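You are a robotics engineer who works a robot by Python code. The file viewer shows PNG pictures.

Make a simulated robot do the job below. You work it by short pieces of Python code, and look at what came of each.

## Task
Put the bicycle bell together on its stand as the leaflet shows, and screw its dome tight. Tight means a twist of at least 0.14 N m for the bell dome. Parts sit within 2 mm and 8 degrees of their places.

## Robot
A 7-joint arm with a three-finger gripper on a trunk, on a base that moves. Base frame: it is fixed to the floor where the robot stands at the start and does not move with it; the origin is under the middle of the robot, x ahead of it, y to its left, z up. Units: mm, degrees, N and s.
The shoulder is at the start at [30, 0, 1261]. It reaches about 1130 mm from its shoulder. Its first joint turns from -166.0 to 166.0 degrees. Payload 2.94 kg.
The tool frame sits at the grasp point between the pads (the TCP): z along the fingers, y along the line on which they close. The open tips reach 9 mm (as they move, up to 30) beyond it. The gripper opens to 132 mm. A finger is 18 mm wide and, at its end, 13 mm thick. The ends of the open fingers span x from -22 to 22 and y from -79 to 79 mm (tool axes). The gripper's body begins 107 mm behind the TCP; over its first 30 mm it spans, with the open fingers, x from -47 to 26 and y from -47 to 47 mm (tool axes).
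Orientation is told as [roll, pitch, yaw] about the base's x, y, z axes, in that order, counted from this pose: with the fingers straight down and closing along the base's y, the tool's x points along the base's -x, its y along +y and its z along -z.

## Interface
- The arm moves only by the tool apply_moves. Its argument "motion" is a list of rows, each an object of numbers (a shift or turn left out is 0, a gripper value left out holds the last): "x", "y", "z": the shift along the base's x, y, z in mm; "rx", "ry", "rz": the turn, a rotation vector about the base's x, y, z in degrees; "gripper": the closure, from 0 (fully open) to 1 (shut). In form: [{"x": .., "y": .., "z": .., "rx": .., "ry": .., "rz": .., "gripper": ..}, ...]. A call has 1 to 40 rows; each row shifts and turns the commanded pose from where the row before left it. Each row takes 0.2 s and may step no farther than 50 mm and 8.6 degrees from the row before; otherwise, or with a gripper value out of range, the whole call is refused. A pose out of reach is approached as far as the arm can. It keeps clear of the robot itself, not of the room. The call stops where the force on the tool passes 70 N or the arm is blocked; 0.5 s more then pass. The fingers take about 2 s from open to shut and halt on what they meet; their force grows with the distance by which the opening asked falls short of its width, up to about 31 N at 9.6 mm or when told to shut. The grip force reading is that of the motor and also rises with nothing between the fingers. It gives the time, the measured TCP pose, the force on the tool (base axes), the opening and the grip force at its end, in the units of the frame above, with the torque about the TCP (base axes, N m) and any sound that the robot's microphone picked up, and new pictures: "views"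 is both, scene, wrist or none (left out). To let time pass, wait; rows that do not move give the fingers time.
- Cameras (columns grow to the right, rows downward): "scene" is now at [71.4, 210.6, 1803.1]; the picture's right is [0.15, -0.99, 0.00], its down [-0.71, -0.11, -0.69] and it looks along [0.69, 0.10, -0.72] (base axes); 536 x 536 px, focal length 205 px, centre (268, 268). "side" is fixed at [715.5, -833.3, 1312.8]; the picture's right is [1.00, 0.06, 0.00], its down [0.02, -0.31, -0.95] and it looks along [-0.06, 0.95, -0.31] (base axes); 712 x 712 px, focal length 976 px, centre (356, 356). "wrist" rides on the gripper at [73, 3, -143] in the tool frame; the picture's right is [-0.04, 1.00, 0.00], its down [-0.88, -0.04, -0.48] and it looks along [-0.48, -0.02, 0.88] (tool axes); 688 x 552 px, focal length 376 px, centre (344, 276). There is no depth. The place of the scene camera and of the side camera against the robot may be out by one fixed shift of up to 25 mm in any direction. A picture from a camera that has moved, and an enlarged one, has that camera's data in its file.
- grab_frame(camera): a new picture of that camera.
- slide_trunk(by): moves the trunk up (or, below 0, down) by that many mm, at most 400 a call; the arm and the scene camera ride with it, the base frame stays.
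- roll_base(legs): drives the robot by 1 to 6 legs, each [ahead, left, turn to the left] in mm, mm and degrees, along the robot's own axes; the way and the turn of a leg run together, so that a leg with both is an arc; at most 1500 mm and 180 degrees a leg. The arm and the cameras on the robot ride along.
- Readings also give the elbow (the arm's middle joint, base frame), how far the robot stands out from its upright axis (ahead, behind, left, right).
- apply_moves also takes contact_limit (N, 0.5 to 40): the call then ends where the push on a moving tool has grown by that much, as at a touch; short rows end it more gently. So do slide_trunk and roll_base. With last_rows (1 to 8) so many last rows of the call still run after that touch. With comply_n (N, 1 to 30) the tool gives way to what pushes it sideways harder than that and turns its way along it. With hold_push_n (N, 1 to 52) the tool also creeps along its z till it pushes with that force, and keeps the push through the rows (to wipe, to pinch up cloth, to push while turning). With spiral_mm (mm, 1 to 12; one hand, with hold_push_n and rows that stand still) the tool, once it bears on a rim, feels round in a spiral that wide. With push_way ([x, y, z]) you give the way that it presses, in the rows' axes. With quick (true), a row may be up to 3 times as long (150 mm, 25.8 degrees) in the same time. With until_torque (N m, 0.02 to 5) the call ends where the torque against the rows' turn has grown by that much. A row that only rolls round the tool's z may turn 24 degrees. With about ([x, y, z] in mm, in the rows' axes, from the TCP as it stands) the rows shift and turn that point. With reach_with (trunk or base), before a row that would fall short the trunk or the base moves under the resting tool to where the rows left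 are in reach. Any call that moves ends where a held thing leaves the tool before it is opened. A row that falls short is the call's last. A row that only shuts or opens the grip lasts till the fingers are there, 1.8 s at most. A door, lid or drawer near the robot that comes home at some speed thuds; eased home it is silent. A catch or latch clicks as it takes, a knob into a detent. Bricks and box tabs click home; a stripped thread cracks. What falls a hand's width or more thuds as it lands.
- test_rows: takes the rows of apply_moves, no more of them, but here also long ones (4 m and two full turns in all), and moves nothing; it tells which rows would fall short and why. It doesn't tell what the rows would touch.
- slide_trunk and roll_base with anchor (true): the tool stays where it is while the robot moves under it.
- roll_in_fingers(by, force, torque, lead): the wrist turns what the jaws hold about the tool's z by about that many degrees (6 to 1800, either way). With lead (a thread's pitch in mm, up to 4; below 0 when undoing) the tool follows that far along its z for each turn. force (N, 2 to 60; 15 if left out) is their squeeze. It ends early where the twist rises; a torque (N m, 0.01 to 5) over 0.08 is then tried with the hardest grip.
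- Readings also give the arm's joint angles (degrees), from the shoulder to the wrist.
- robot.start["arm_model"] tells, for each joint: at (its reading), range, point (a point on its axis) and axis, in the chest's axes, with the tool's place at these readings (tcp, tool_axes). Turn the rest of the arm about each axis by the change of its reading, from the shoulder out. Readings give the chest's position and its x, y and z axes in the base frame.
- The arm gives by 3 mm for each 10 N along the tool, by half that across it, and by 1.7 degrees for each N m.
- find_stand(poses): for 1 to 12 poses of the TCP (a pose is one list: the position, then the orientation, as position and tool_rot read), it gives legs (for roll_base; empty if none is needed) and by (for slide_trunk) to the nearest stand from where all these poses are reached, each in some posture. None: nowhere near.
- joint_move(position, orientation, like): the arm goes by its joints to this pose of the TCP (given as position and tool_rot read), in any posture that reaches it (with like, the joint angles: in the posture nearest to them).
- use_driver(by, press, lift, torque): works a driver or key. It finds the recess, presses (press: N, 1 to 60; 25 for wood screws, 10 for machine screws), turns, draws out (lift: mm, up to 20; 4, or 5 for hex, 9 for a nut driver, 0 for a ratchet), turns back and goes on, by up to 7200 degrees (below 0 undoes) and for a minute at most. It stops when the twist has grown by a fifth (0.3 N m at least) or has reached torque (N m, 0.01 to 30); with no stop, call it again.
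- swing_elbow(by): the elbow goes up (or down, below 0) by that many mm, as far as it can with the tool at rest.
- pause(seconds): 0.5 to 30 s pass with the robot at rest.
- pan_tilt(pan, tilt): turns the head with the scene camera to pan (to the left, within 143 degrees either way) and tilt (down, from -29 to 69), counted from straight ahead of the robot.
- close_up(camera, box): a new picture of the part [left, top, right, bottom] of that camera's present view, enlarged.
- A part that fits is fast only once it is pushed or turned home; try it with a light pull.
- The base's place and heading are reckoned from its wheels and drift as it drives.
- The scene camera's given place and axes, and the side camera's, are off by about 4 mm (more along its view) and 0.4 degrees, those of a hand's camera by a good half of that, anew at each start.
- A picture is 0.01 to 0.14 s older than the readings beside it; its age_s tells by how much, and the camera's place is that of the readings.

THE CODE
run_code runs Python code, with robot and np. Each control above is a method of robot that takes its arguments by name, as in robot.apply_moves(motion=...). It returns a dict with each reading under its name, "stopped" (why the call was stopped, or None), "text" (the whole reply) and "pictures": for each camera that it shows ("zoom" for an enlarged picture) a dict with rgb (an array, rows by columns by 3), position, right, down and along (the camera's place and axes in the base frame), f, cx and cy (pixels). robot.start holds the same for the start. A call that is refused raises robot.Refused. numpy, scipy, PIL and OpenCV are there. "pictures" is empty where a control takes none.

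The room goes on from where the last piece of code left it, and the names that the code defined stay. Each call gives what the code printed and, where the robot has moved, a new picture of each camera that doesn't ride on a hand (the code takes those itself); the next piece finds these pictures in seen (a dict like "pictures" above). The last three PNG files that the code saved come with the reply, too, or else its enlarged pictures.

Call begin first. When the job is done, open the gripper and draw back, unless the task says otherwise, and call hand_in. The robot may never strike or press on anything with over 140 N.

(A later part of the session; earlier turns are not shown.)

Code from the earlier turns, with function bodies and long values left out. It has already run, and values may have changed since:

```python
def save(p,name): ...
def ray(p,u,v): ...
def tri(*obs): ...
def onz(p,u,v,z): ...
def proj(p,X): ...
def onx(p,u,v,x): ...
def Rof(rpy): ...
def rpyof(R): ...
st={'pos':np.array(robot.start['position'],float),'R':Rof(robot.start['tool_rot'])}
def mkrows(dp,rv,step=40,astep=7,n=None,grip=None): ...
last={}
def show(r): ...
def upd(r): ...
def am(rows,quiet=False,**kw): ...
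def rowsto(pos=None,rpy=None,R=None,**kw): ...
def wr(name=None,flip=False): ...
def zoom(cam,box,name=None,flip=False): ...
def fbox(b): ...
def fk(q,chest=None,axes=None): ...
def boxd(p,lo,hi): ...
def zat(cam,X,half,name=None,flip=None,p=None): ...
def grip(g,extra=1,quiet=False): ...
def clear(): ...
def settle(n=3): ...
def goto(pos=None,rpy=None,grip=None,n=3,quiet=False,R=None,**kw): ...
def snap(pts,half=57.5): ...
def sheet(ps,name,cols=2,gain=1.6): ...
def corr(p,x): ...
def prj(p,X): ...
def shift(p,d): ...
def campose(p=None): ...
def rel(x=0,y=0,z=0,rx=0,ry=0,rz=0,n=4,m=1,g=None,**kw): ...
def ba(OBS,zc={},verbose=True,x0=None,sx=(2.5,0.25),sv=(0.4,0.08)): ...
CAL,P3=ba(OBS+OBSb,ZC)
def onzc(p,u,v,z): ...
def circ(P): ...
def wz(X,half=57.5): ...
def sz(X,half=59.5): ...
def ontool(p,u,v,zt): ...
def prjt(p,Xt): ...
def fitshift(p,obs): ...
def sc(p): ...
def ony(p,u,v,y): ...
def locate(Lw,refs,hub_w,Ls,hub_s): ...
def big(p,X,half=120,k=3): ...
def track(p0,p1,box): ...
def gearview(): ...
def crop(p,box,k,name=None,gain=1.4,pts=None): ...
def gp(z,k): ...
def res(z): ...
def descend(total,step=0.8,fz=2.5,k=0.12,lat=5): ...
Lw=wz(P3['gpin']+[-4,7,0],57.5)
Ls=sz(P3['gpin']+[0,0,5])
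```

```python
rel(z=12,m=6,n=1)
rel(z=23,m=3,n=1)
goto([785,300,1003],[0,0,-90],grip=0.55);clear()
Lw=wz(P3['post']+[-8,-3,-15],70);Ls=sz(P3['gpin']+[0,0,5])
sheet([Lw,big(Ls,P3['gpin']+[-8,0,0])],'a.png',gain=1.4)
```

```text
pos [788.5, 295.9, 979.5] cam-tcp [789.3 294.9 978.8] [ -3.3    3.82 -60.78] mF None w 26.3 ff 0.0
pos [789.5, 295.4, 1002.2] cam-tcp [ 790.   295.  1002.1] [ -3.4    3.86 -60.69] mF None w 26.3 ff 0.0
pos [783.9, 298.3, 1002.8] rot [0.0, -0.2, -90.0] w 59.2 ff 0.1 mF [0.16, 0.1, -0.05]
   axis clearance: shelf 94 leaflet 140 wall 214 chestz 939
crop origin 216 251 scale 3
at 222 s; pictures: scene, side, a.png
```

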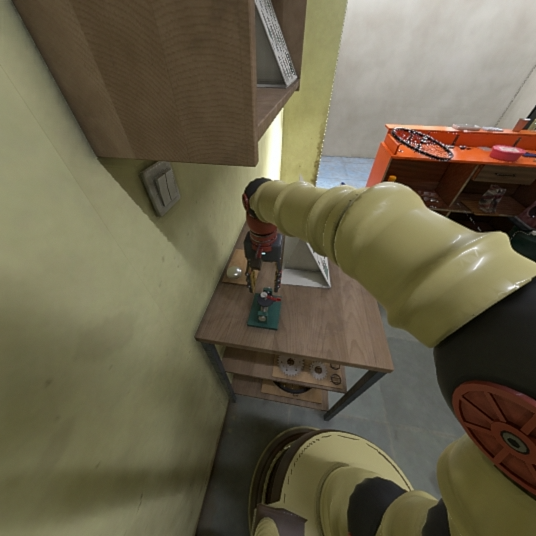

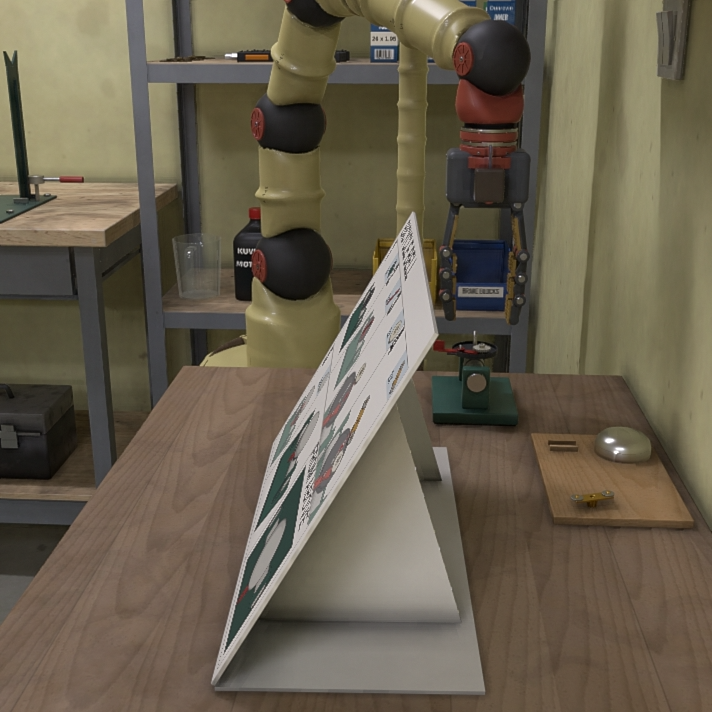

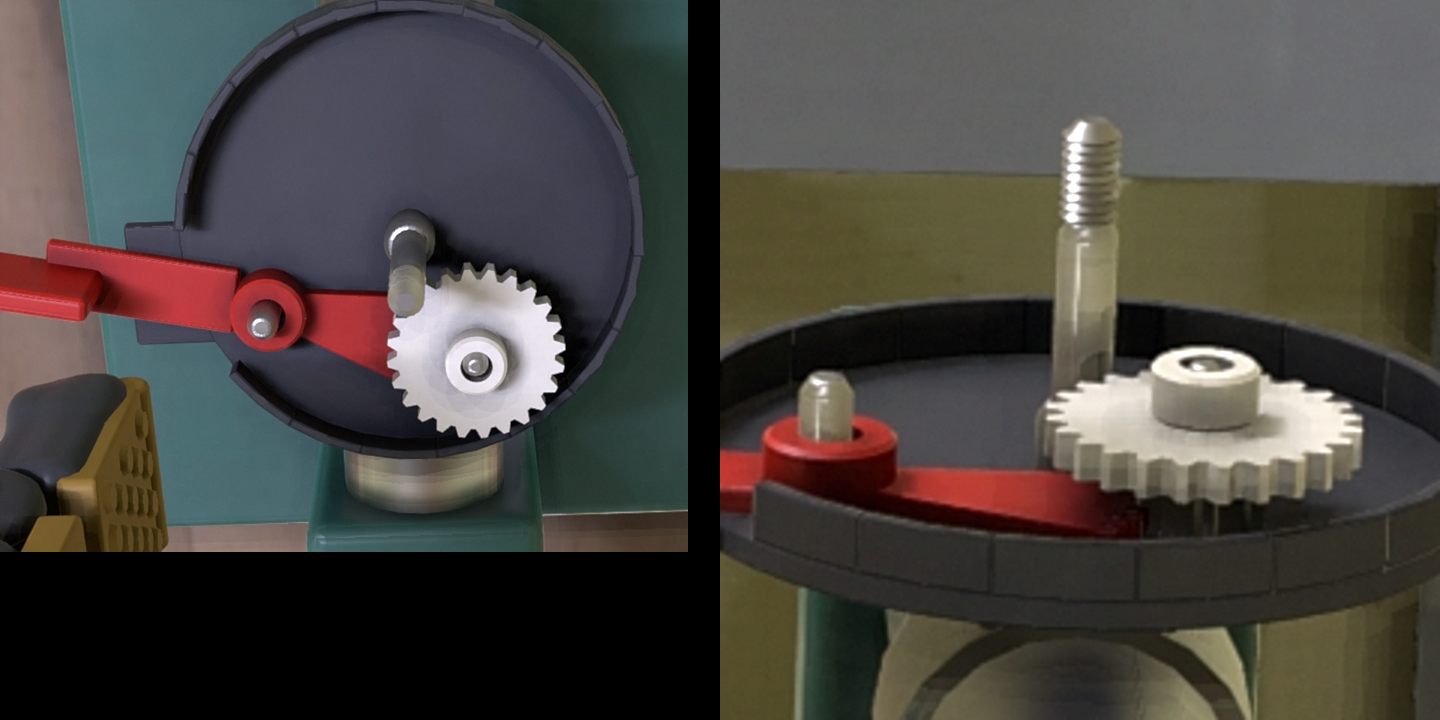

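```python
YR=18.5-90
goto([835,190,1000],[0,0,YR],grip=0.59);clear()
RH=P3['rh']
goto([870,80,965],[0,0,YR]);
goto([RH[0],RH[1],935],[0,0,YR]);clear()
goto([RH[0],RH[1],914],[0,0,YR],step=8)
rel()
Lw=wz(RH,85);Ls=sz(RH+[0,0,8])
sheet([Lw,Ls],'a.png',gain=1.2)
```

```text
pos [836.0, 192.3, 1000.4] rot [0.0, 0.2, -71.5] w 54.7 ff 0.1 mF [0.32, -0.85, 0.15]
   axis clearance: shelf 88 leaflet 100 wall 163 chestz 938
pos [870.1, 78.3, 964.9] rot [-0.3, -0.3, -71.6] w 54.7 ff 0.1 mF [0.33, -0.08, 0.01]
pos [877.2, 30.3, 935.0] rot [0.3, 0.1, -71.5] w 54.7 ff 0.1 mF [-0.07, -0.5, -0.05]
   axis clearance: shelf 192 leaflet 90 wall 123 chestz 938
pos [878.1, 29.6, 914.5] rot [-0.3, 0.2, -71.5] w 54.7 ff 0.0 mF [-0.08, 0.18, -0.03]
pos [878.2, 29.4, 914.1] cam-tcp [879.1  29.6 913.4] [ -0.22   0.26 -71.59] mF [-0.1, 0.17, 0.01] w 54.7 ff 0.1
at 230 s; pictures: scene, side, a.png
```

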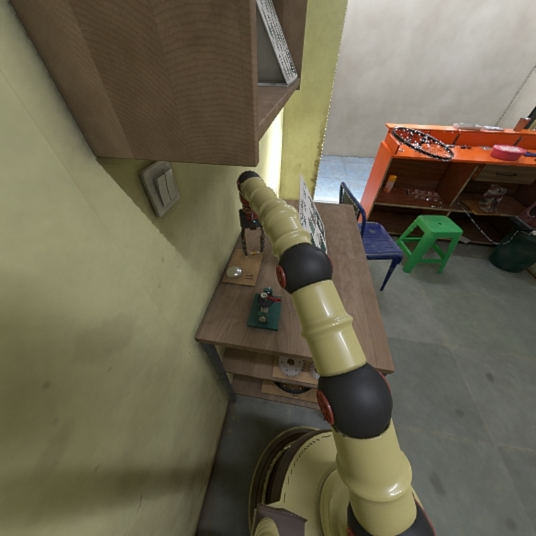

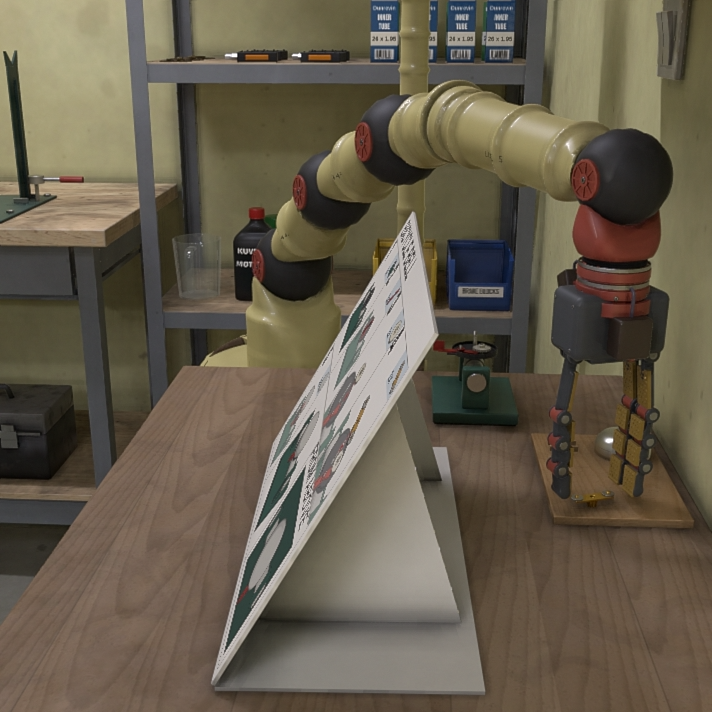

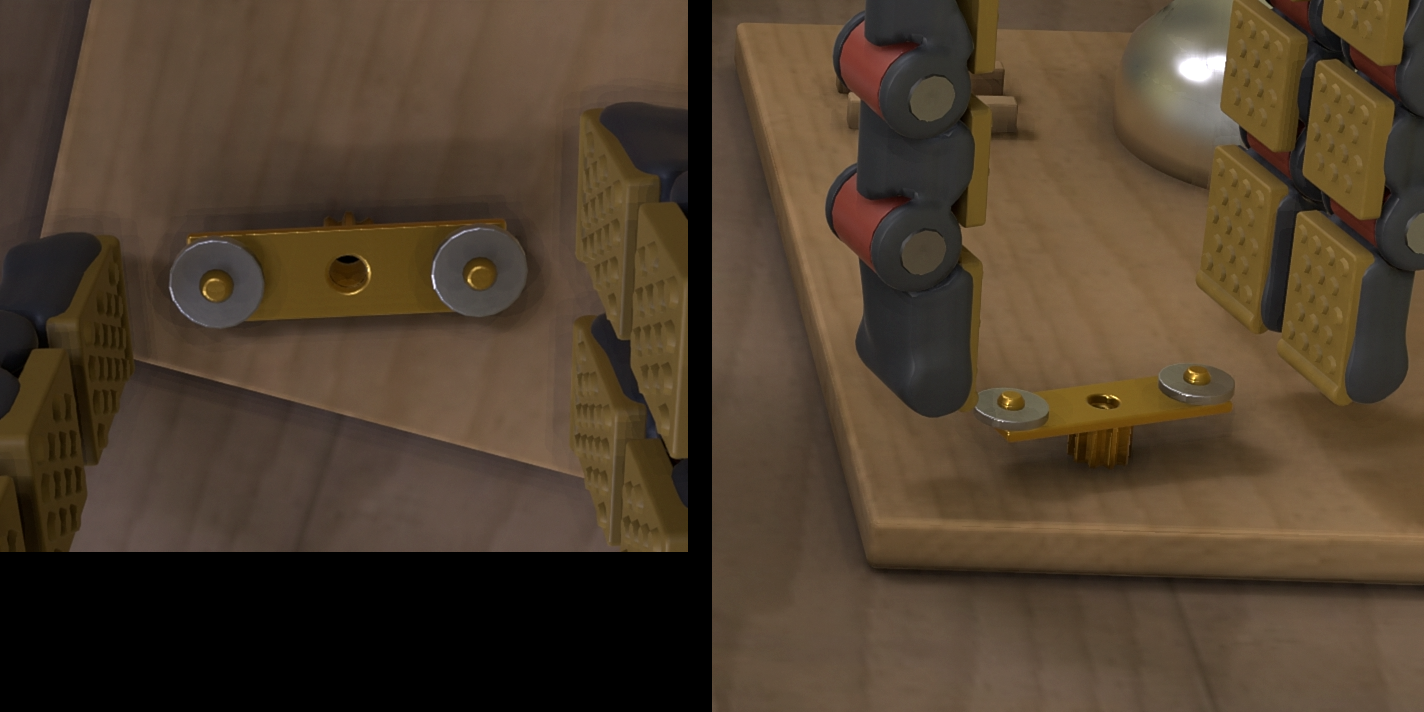

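```python
t=ontool(Lw,349,274,913.8-877.1);print(t,ontool(Lw,216,288,913.8-879.8),ontool(Lw,481,276,913.8-879.8))
dw=st['R']@np.array([t[0],t[1],0])
rel(x=dw[0],y=dw[1],z=-5,m=3,g=0.625,n=3)
r=am([{'z':-0.75}]*10+[{'x':0.}]*3,contact_limit=3.0)
rel()
Lw=wz(RH,85);Ls=sz(RH+[0,0,8])
sheet([Lw,Ls],'a.png',gain=1.2)
```

```text
[ 0.35374509 -0.32570557 36.7       ] [  0.35722036 -16.84359322  34.        ] [ 0.44185497 15.97068342 34.        ]
pos [877.7, 29.6, 909.9] cam-tcp [879.1  29.1 909.1] [ -0.36  -0.09 -71.56] mF [0.18, 0.13, 0.02] w 49.2 ff 0.1
t 234.2 pos [877.7, 30.8, 901.2] rot [-0.4, 0.0, -71.6] F [-0.2, 0.5, -0.7] T [-0.04, 0.03, -0.01] w 49.2 ff 0.1 stop None
   q [-29.2, 48.7, 7.2, 40.2, -0.3, 83.6, 9.5] elb [680.8, 405.3, 1179.0]
   >> mean force: [-0.15, -0.25, 0.05]
   >> joints allow a turn about the tool's z of: [160.0, -180.0]
pos [877.6, 30.8, 901.2] cam-tcp [877.2  29.7 901.5] [ -0.49  -0.02 -71.66] mF [-0.17, 0.12, -0.23] w 49.2 ff 0.0
at 235 s; pictures: scene, side, a.png
```

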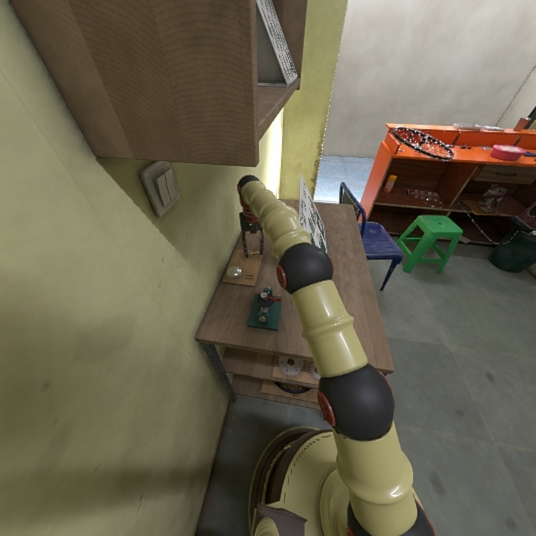

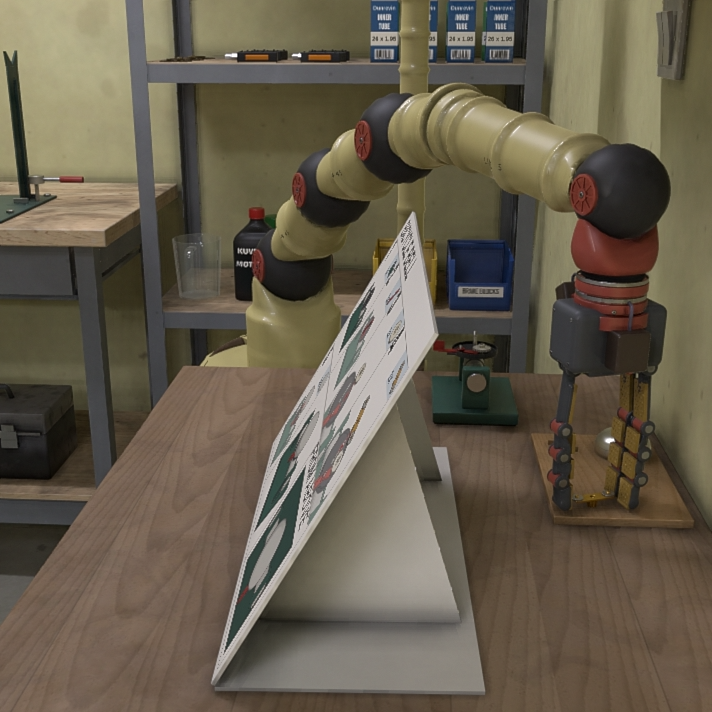

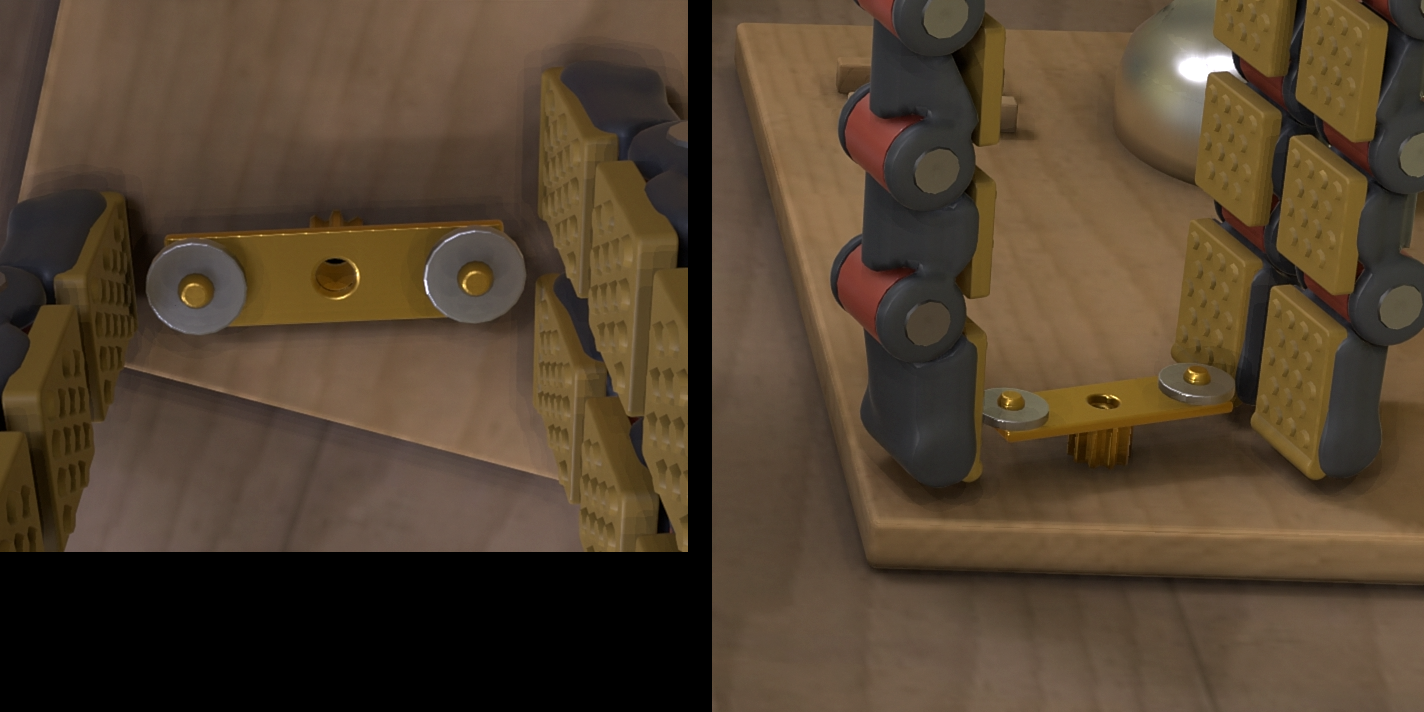

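```python
t=ontool(Lw,337,278,901.3-877.1);print(t)
dw=st['R']@np.array([t[0],t[1]-0.5,0]);print(dw)
if np.linalg.norm(dw)>0.3: rel(x=dw[0],y=dw[1],n=3)
rel(g=0.705,n=6)
Lw0=wz(RH,85);Ls0=sz(RH+[0,0,8])
rel(z=12,m=4)
Lw=wz(RH+[0,0,12],85);Ls=sz(RH+[0,0,8])
sheet([Lw0,Ls0,Lw,Ls],'a.png',gain=1.2)
```

```text
[-0.3562024   0.10262781 24.2       ]
[-0.26461281 -0.463419    0.00277416]
pos [878.6, 29.6, 902.1] cam-tcp [879.1  28.6 900.6] [ -0.36  -0.05 -71.7 ] mF [0.07, 0.25, -0.16] w 49.2 ff 0.0
pos [878.5, 29.8, 902.1] cam-tcp [877.6  28.9 900.5] [  0.01   0.04 -71.55] mF [0.03, 0.26, -0.1] w 43.0 ff 8.6
pos [877.2, 29.9, 913.2] cam-tcp [878.1  29.  913.1] [  0.02  -0.17 -71.55] mF [0.24, 0.28, -0.27] w 43.0 ff 8.9
at 240 s; pictures: scene, side, a.png
```

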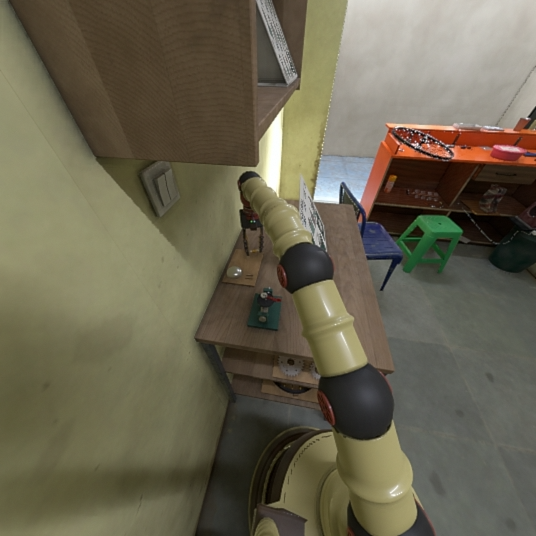

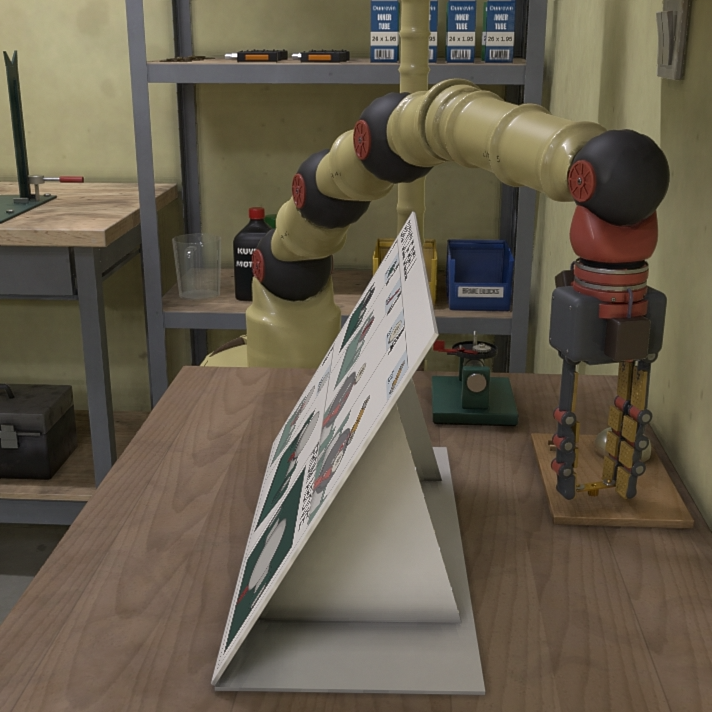

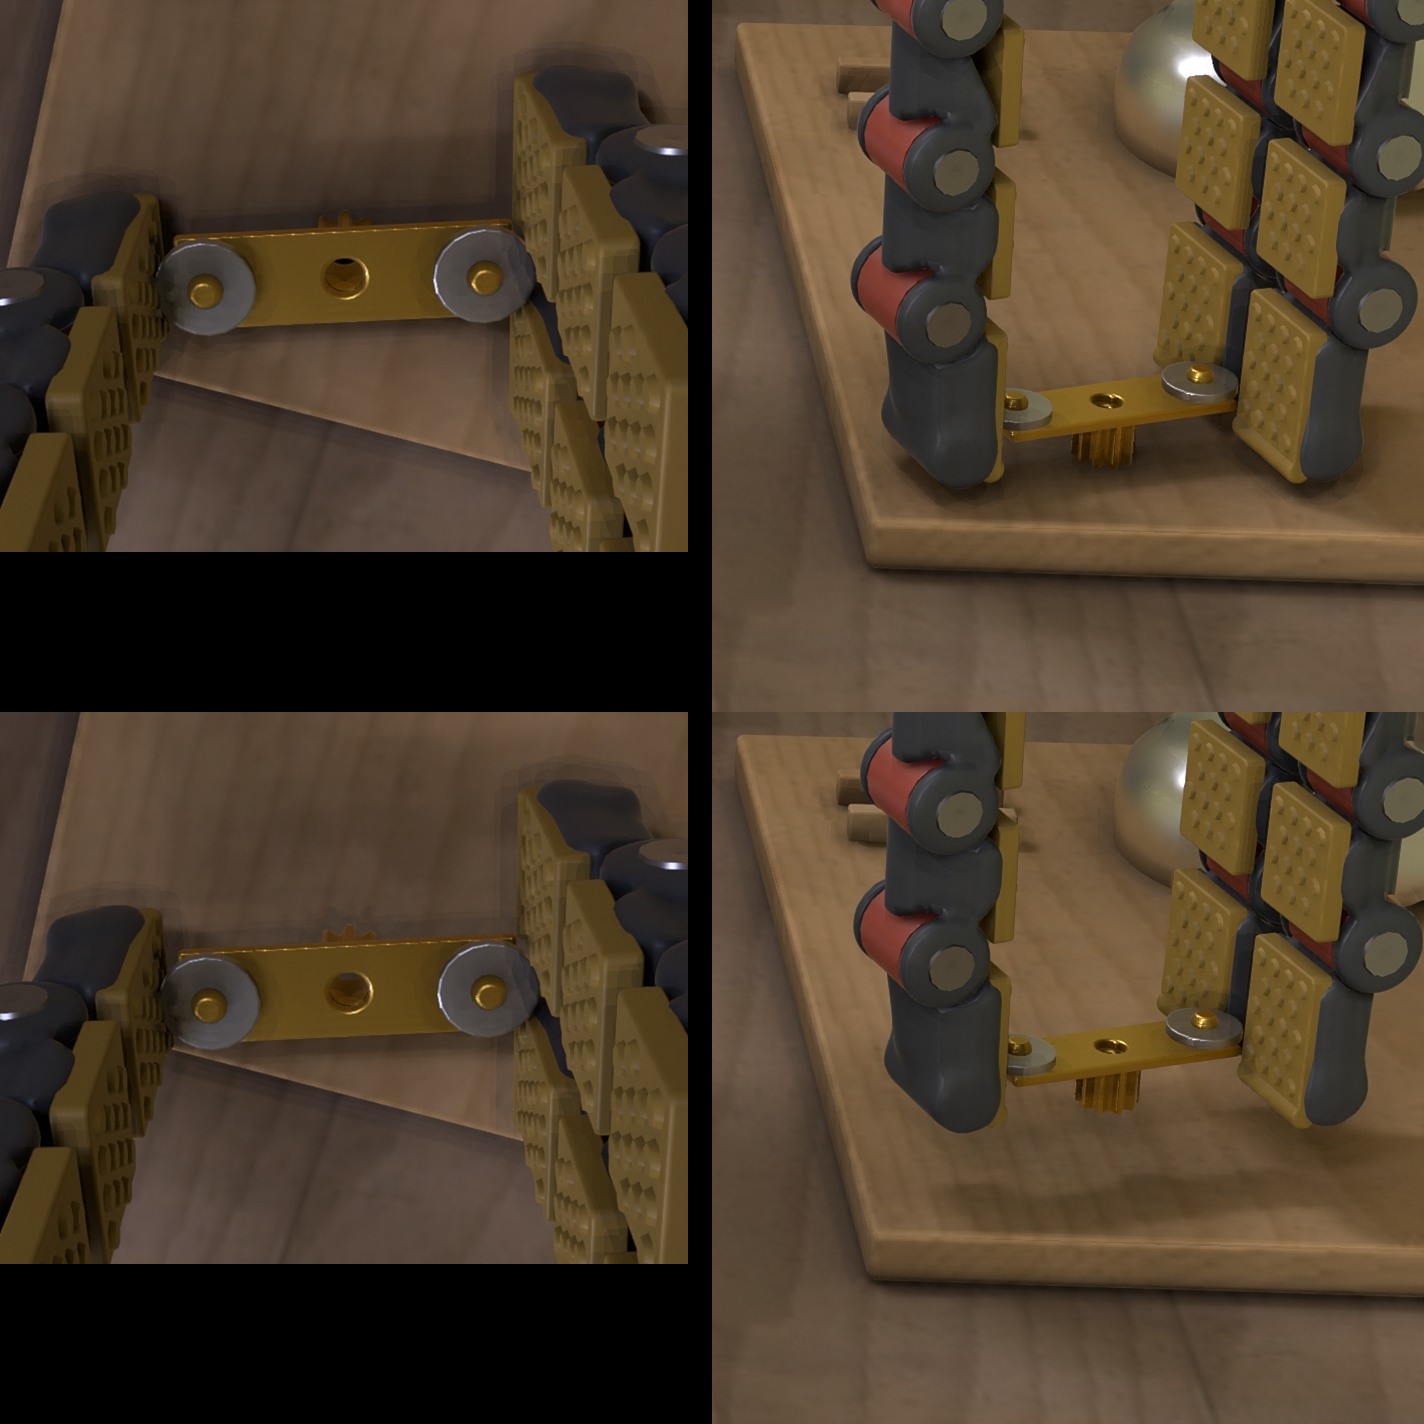

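```python
RT=ontool(Lw,349,281,24.0);print(RT)
goto([872,60,955],[0,0,YR],step=15)
goto([840,190,1000],[0,0,-50],step=20);clear()
Rg=Rof([0,0,-31.3]);tgt=P3['post']-Rg@RT;print(tgt)
goto([tgt[0],tgt[1],1001],R=Rg,step=20,astep=4);clear()
rel(z=-7,m=3)
Lw=wz(P3['post']+[0,0,3],75);Ls=sz(P3['gpin']+[0,0,5])
sheet([Lw,big(Ls,P3['post']+[0,0,0])],'a.png',gain=1.4)
```

```text
[ 0.11047951  0.5792028  24.        ]
pos [872.7, 60.3, 955.8] rot [0.0, 0.0, -71.4] w 43.0 ff 8.6 mF [-0.28, -0.16, 0.26]
pos [839.1, 189.1, 997.7] rot [0.1, 0.1, -50.1] w 43.0 ff 8.5 mF [0.1, -0.02, 0.44]
   axis clearance: shelf 89 leaflet 102 wall 160 chestz 938
[780.29440685 307.95744164 979.25183438]
pos [778.7, 308.5, 1001.8] rot [0.2, -0.1, -31.3] w 43.0 ff 9.0 mF [-0.21, 0.51, -0.1]
   axis clearance: shelf 98 leaflet 148 wall 220 chestz 938
pos [779.7, 308.6, 995.9] cam-tcp [781.3 307.9 994.9] [ -0.01  -0.23 -31.52] mF [0.07, 0.35, 0.07] w 43.0 ff 8.9
crop origin 220 171 scale 3
at 247 s; pictures: scene, side, a.png
```

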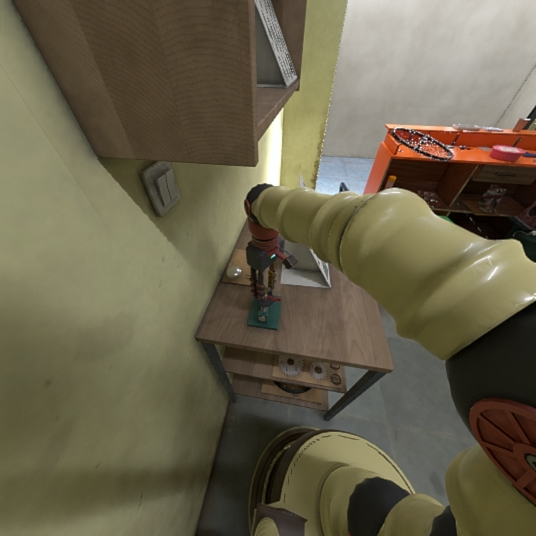

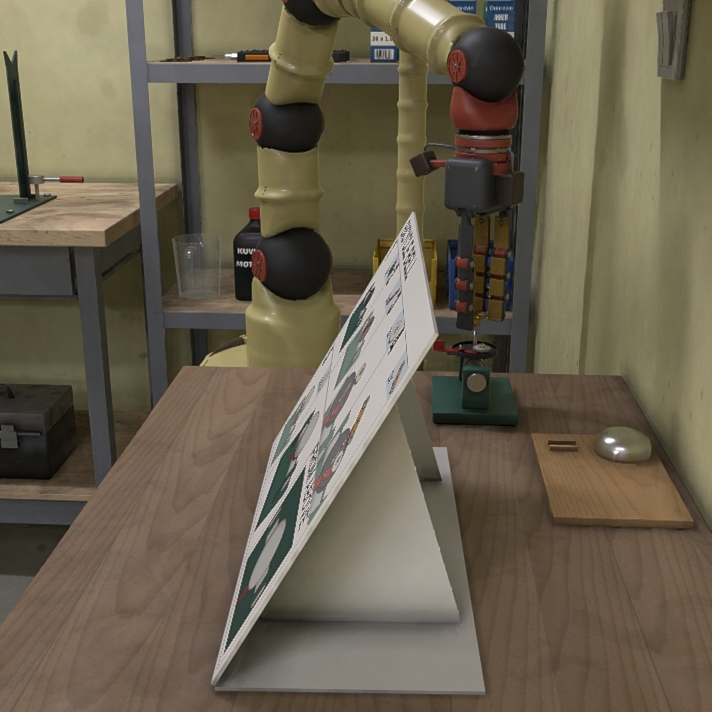

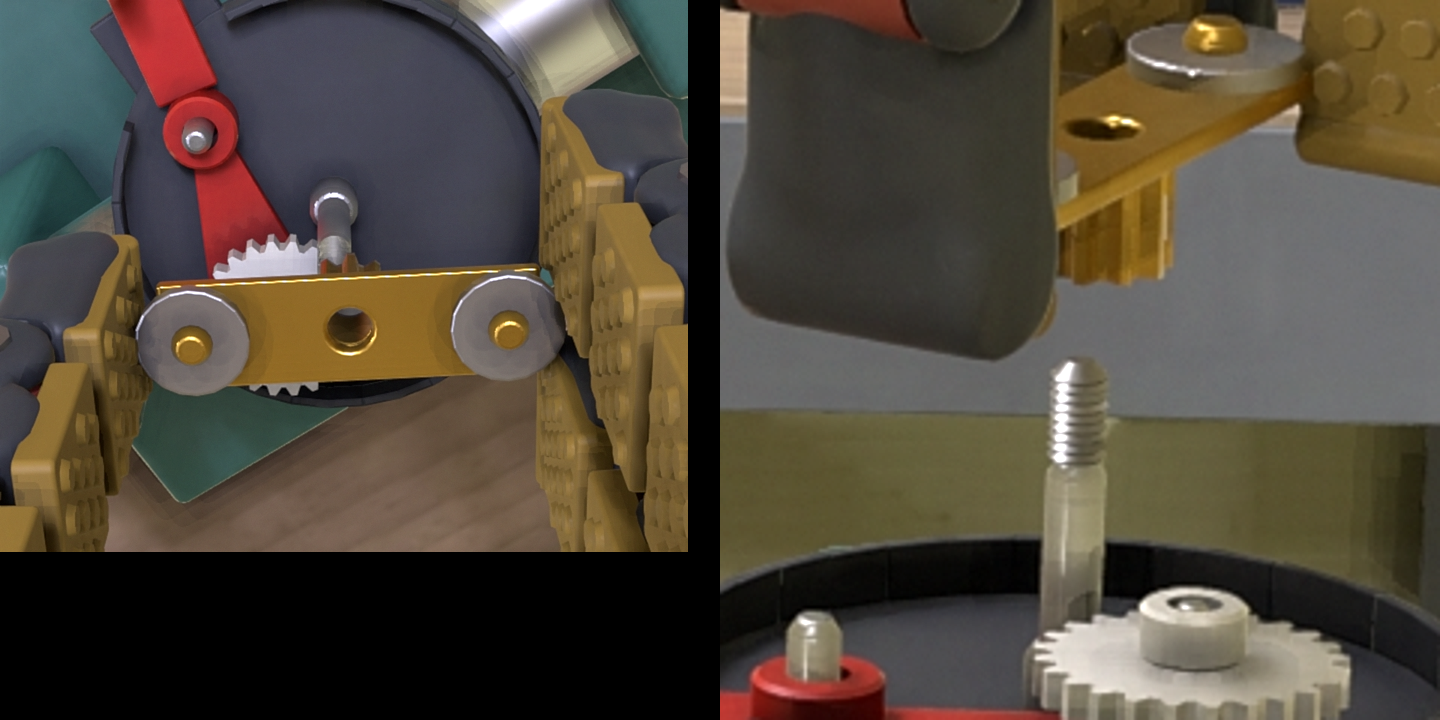

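```python
P3['collar']=np.r_[P3['post'][:2],934.2]
X,m=locate(Lw,{'collar':(333.5,210),'lpin':(197,139)},(351,331),Ls,(220+(1104-720)/3,171+127/3))
off=P3['post']-X;print(X.round(2),m,'offset',off.round(2))
rel(x=off[0],y=off[1],z=-4.5,m=3)
Lw=wz(P3['post']+[0,0,-4],65);Ls=sz(P3['gpin']+[0,0,5])
sheet([Lw,big(Ls,P3['post']+[0,0,0])],'a.png',gain=1.4)
```

```text
refs [('collar', array([-0.34,  1.56,  0.  ])), ('lpin', array([-0.19,  1.06,  0.  ]))]
[781.39 309.82 971.19] 0.21334031788114138 offset [ -0.89  -1.31 -15.94]
pos [780.0, 307.7, 991.0] cam-tcp [780.2 307.1 990.5] [  0.12  -0.17 -31.46] mF [0.06, 0.07, -0.09] w 43.0 ff 8.9
crop origin 220 171 scale 3
at 249 s; pictures: scene, side, a.png
```

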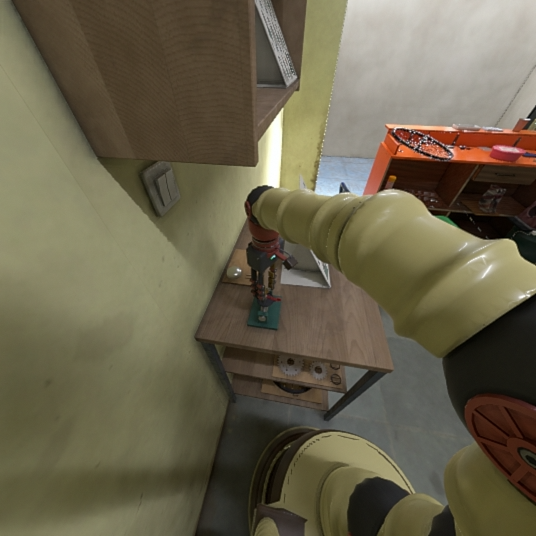

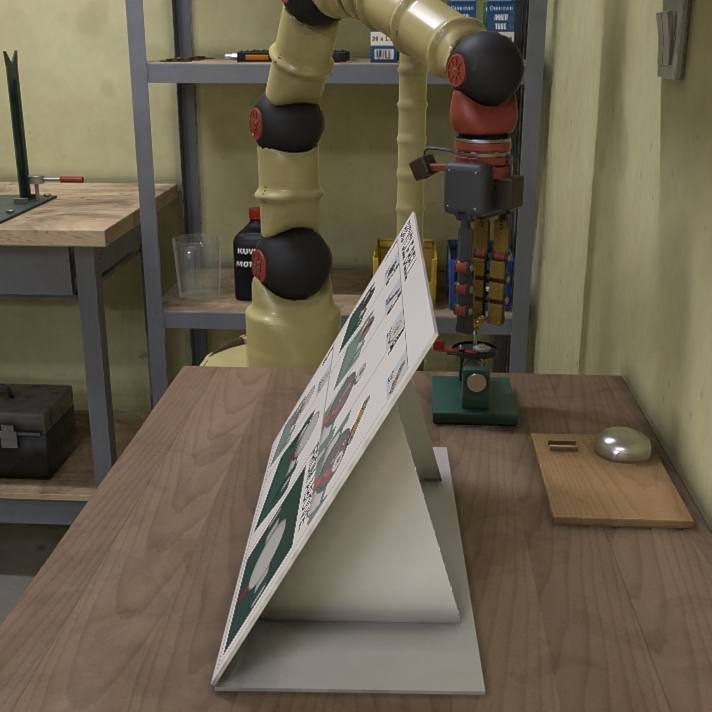

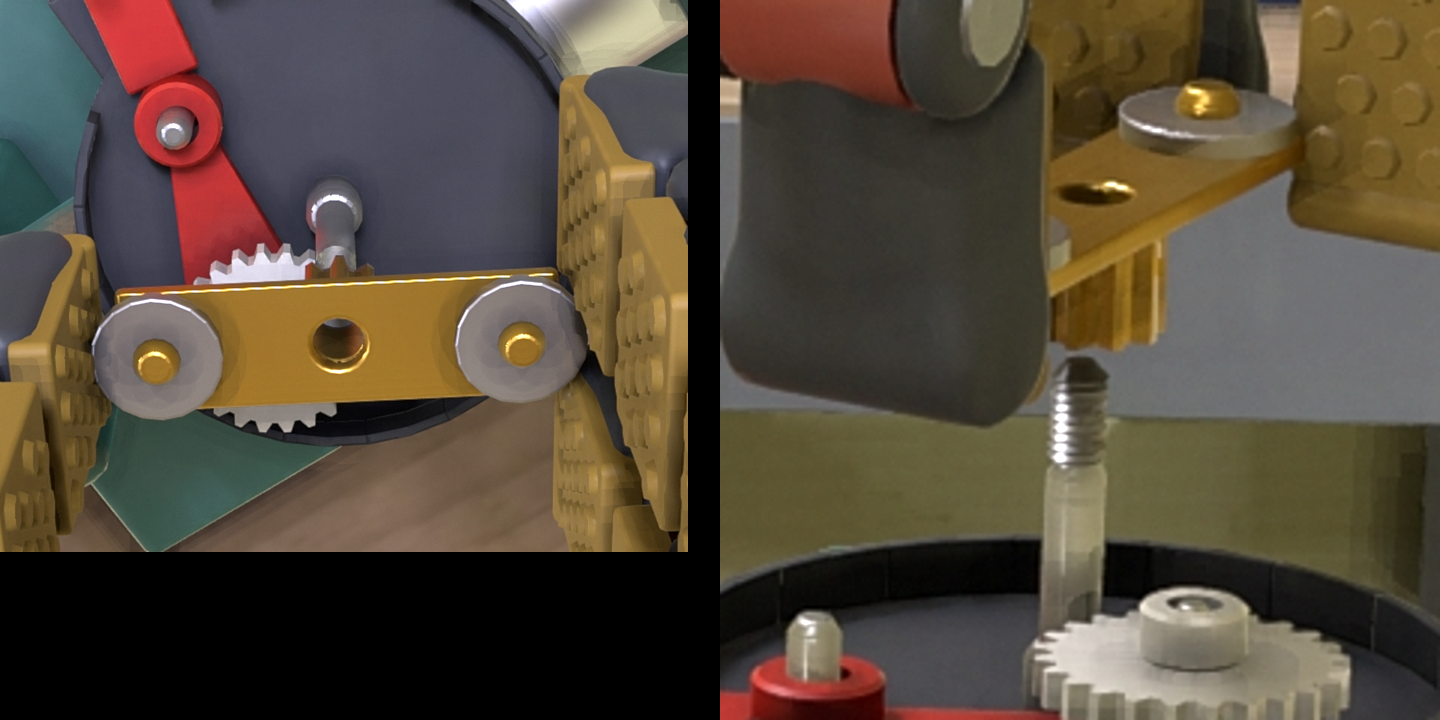

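```python
X,m=locate(Lw,{'collar':(334,210),'lpin':(174.5,133.5)},(339,344),Ls,(220+(1097-720)/3,171+193/3))
off=P3['post']-X;print(X.round(2),m,'offset',off.round(2))
rel(x=off[0],y=off[1],z=-0.8,m=2)
print(descend(5.6))
Lw=wz(P3['post']+[0,0,-4],65);Ls=sz(P3['gpin']+[0,0,5])
sheet([Lw,big(Ls,P3['post']+[0,0,-5])],'a.png',gain=1.4)
```

```text
refs [('collar', array([0.86, 0.34, 0.  ])), ('lpin', array([0.38, 0.23, 0.  ]))]
[780.97 308.14 967.05] 0.2641822465984706 offset [ -0.47   0.37 -11.8 ]
pos [780.5, 307.9, 990.2] cam-tcp [779.3 307.9 990.9] [  0.07  -0.23 -31.41] mF [0.53, 0.37, 0.36] w 43.0 ff 8.9
pos [778.5, 307.3, 989.3] cam-tcp [779.4 306.4 988.7] [ -0.06  -0.26 -31.44] mF [0.19, -0.08, -0.18] w 43.0 ff 8.7
pos [778.8, 307.3, 989.0] cam-tcp [779.4 306.8 988.8] [ -0.03  -0.15 -31.41] mF [0.23, 0.11, -0.03] w 43.0 ff 8.9
pos [779.5, 308.4, 988.1] cam-tcp [779.8 306.4 988. ] [  0.01  -0.21 -31.47] mF [0.13, 0.28, -0.06] w 43.0 ff 8.8
pos [779.7, 307.0, 987.4] cam-tcp [779.1 307.3 986.5] [  0.04  -0.23 -31.4 ] mF [-0.08, 0.28, -0.13] w 43.0 ff 8.8
pos [780.9, 306.8, 986.7] cam-tcp [779.9 307.6 986.1] [  0.05  -0.18 -31.5 ] mF [-0.94, 0.54, 0.22] w 43.0 ff 8.4
pos [780.4, 306.6, 985.7] cam-tcp [779.6 307.3 985.6] [  0.1   -0.17 -31.55] mF [-0.44, 0.73, 0.12] w 43.0 ff 8.7
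pos [779.2, 308.1, 984.5] cam-tcp [780.8 306.8 985. ] [ -0.03  -0.14 -31.49] mF [-0.04, 0.4, 0.01] w 43.0 ff 8.7
5.6
crop origin 219 194 scale 3
at 258 s; pictures: scene, side, a.png
```

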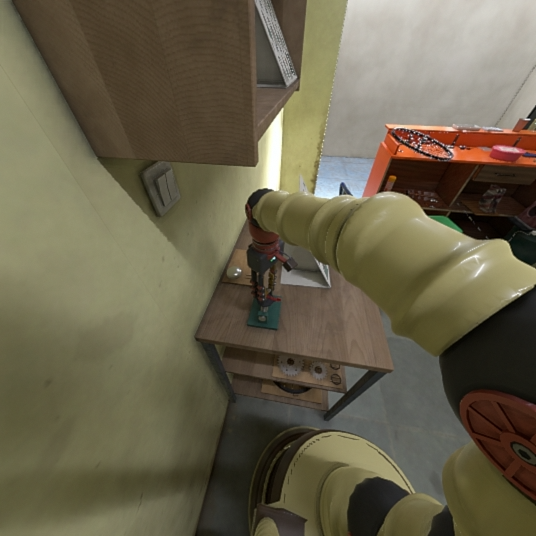

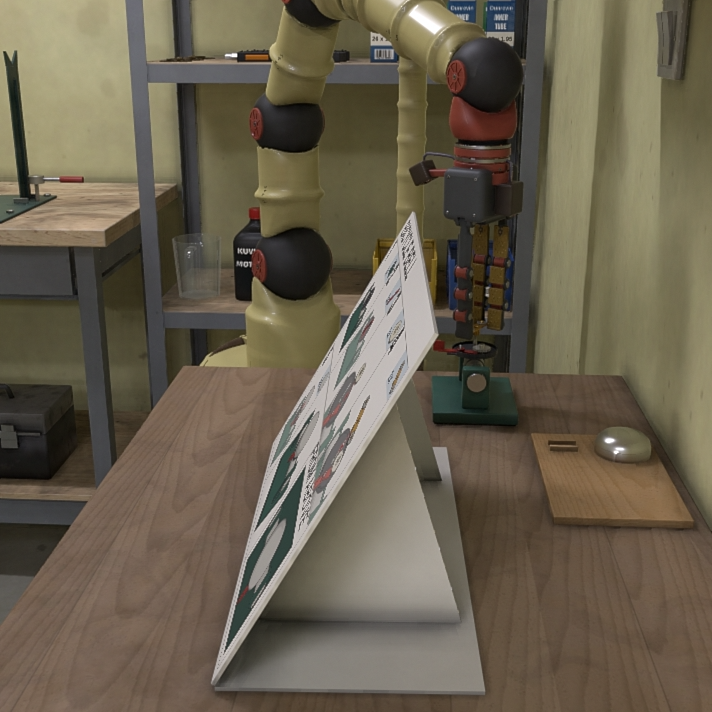

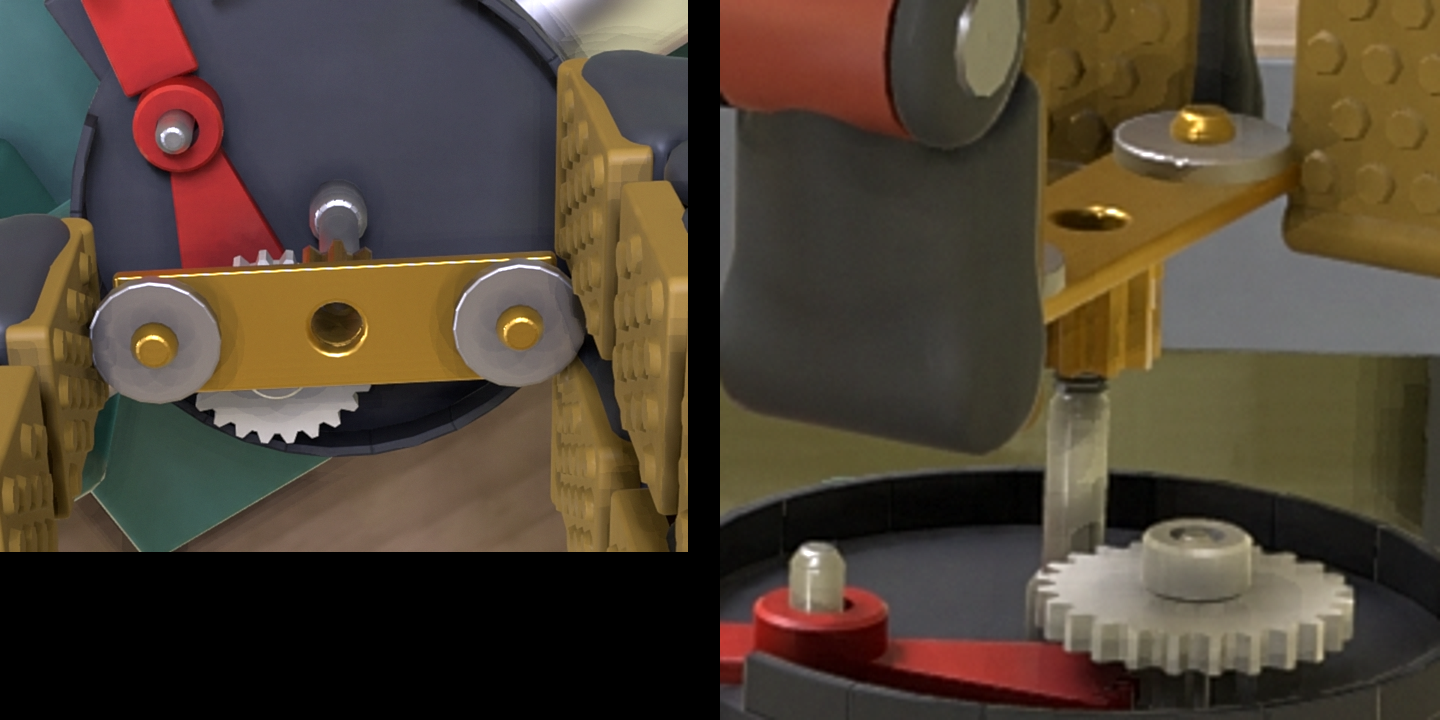

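```python
print(descend(12,step=1.0,fz=2.0))
Lw=wz(P3['post']+[0,0,-12],65);Ls=sz(P3['gpin']+[0,0,5])
sheet([Lw,big(Ls,P3['post']+[0,0,-12],half=90,k=4)],'a.png',gain=1.5)
```

```text
pos [779.3, 306.8, 983.7] cam-tcp [779.7 306.2 984.8] [  0.06  -0.21 -31.44] mF [0.1, 0.32, 0.1] w 43.0 ff 8.4
pos [780.3, 308.1, 982.0] cam-tcp [781.2 306.6 982. ] [  0.15  -0.22 -31.46] mF [-0.37, 0.81, -0.12] w 43.0 ff 8.6
pos [778.0, 307.3, 981.2] cam-tcp [779.3 307.4 980.6] [ -0.02  -0.09 -31.46] mF [-0.1, 0.12, -0.42] w 43.0 ff 9.3
pos [778.9, 307.6, 979.7] cam-tcp [778.3 307.5 981.2] [ -0.04  -0.23 -31.43] mF [0.01, 0.01, -0.36] w 43.0 ff 8.5
pos [778.9, 307.7, 978.9] cam-tcp [780.4 308.3 980.6] [  0.01  -0.28 -31.51] mF [0.15, -0.17, -0.19] w 43.0 ff 8.3
pos [778.9, 307.4, 978.4] cam-tcp [780.8 306.1 979.1] [ -0.    -0.16 -31.47] mF [0.14, 0.32, 0.12] w 43.0 ff 8.4
pos [779.2, 307.6, 978.6] cam-tcp [780.  306.9 977. ] [  0.08  -0.24 -31.51] mF [0.47, 0.83, -0.19] w 43.0 ff 8.5
pos [778.9, 307.9, 975.9] cam-tcp [780.  308.  976.5] [  0.04  -0.28 -31.55] mF [0.77, -0.06, -0.19] w 43.0 ff 8.6
pos [779.4, 307.7, 976.3] cam-tcp [779.5 307.  976. ] [ -0.02  -0.23 -31.47] mF [-0.11, 0.39, -0.14] w 43.0 ff 8.7
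pos [779.3, 307.6, 974.5] cam-tcp [779.1 306.7 974.7] [  0.16  -0.19 -31.43] mF [0.02, -0.07, -0.23] w 43.0 ff 9.1
pos [779.7, 306.9, 973.0] cam-tcp [778.8 307.1 973. ] [  0.09  -0.2  -31.52] mF [-0.05, 0.14, -0.44] w 43.0 ff 8.3
pos [778.9, 307.8, 971.2] cam-tcp [779.2 306.9 972.1] [  0.06  -0.18 -31.4 ] mF [0.03, -0.11, 0.02] w 43.0 ff 9.1
12.0
crop origin 248 257 scale 4
at 272 s; pictures: scene, side, a.png
```

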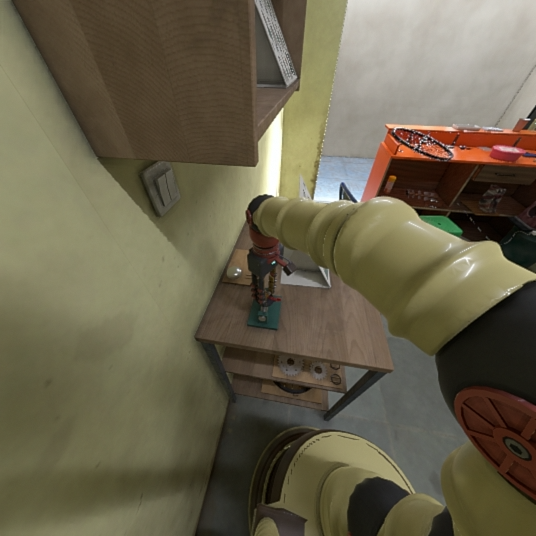

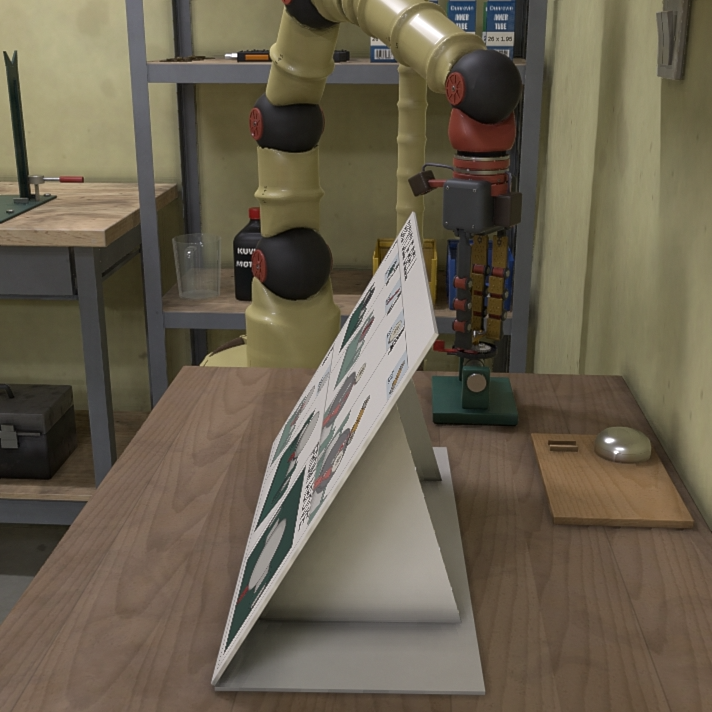

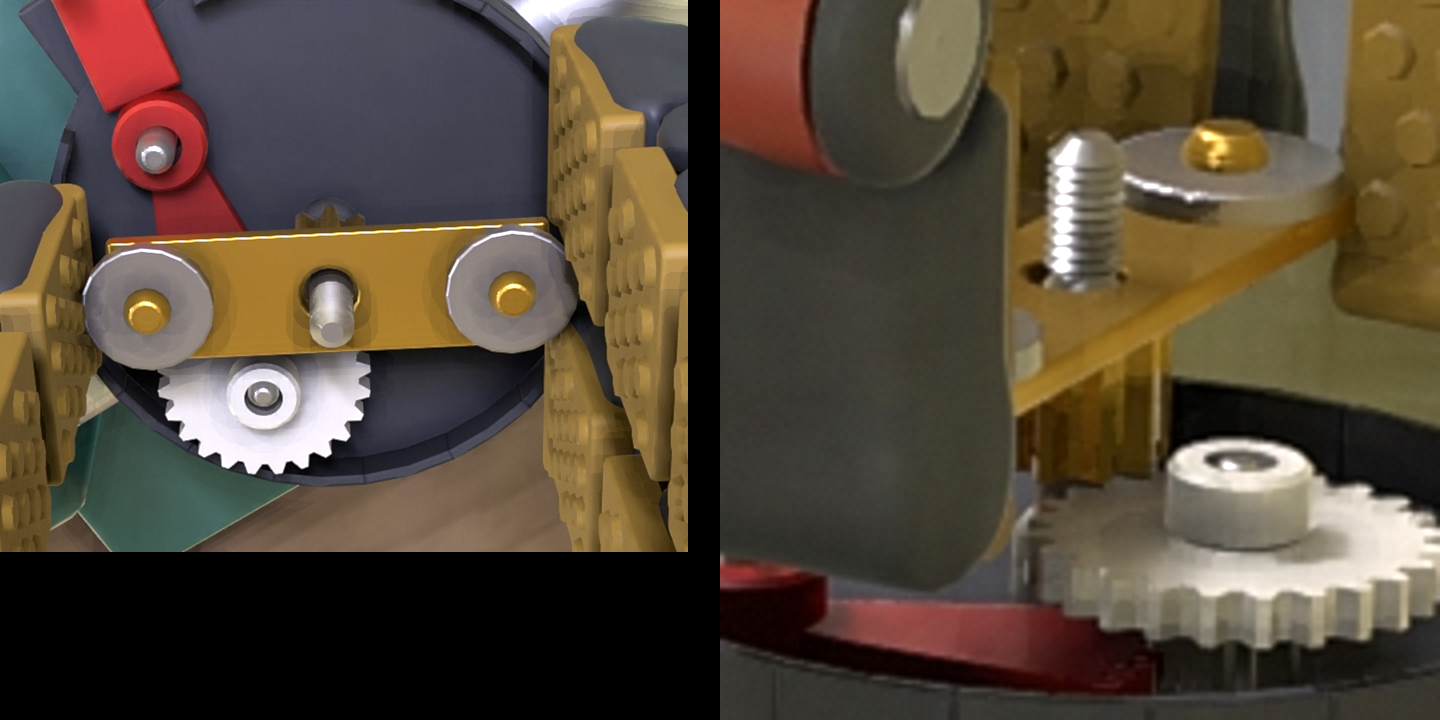

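```python
print(descend(5.5,step=0.6,fz=1.3))
Lw=wz(P3['post']+[0,0,-12],65);Ls=sz(P3['gpin']+[0,0,5])
sheet([Lw,big(Ls,P3['post']+[0,0,-12],half=90,k=4)],'a.png',gain=1.5)
```

```text
pos [779.8, 308.3, 969.6] cam-tcp [780.3 306.7 971. ] [  0.01  -0.17 -31.42] mF [0.18, -0.04, -0.01] w 43.0 ff 8.7
pos [779.8, 308.3, 969.6] cam-tcp [780.3 306.7 971. ] [  0.01  -0.17 -31.42] mF [0.02, 0.16, 0.03] w 43.0 ff 8.9
pos [779.9, 307.3, 972.0] cam-tcp [780.3 307.4 969.5] [  0.    -0.19 -31.35] mF [0.06, -0.02, -0.14] w 43.0 ff 8.7
pos [780.0, 307.3, 972.0] cam-tcp [780.3 307.4 969.5] [  0.    -0.19 -31.35] mF [0.08, -0.53, -0.01] w 43.0 ff 9.3
pos [779.9, 308.5, 969.0] cam-tcp [779.9 307.4 969.5] [  0.1   -0.24 -31.52] mF [0.4, -0.35, -0.34] w 43.0 ff 8.1
pos [779.9, 308.5, 969.0] cam-tcp [779.9 307.4 969.6] [  0.1   -0.24 -31.52] mF [-0.07, -0.21, -0.04] w 43.0 ff 7.8
pos [780.4, 308.4, 968.5] cam-tcp [780.4 307.3 969.1] [  0.12  -0.23 -31.52] mF [0.15, 0.56, 1.84] w 43.0 ff 9.1
4.2
crop origin 248 257 scale 4
at 279 s; pictures: scene, side, a.png
```

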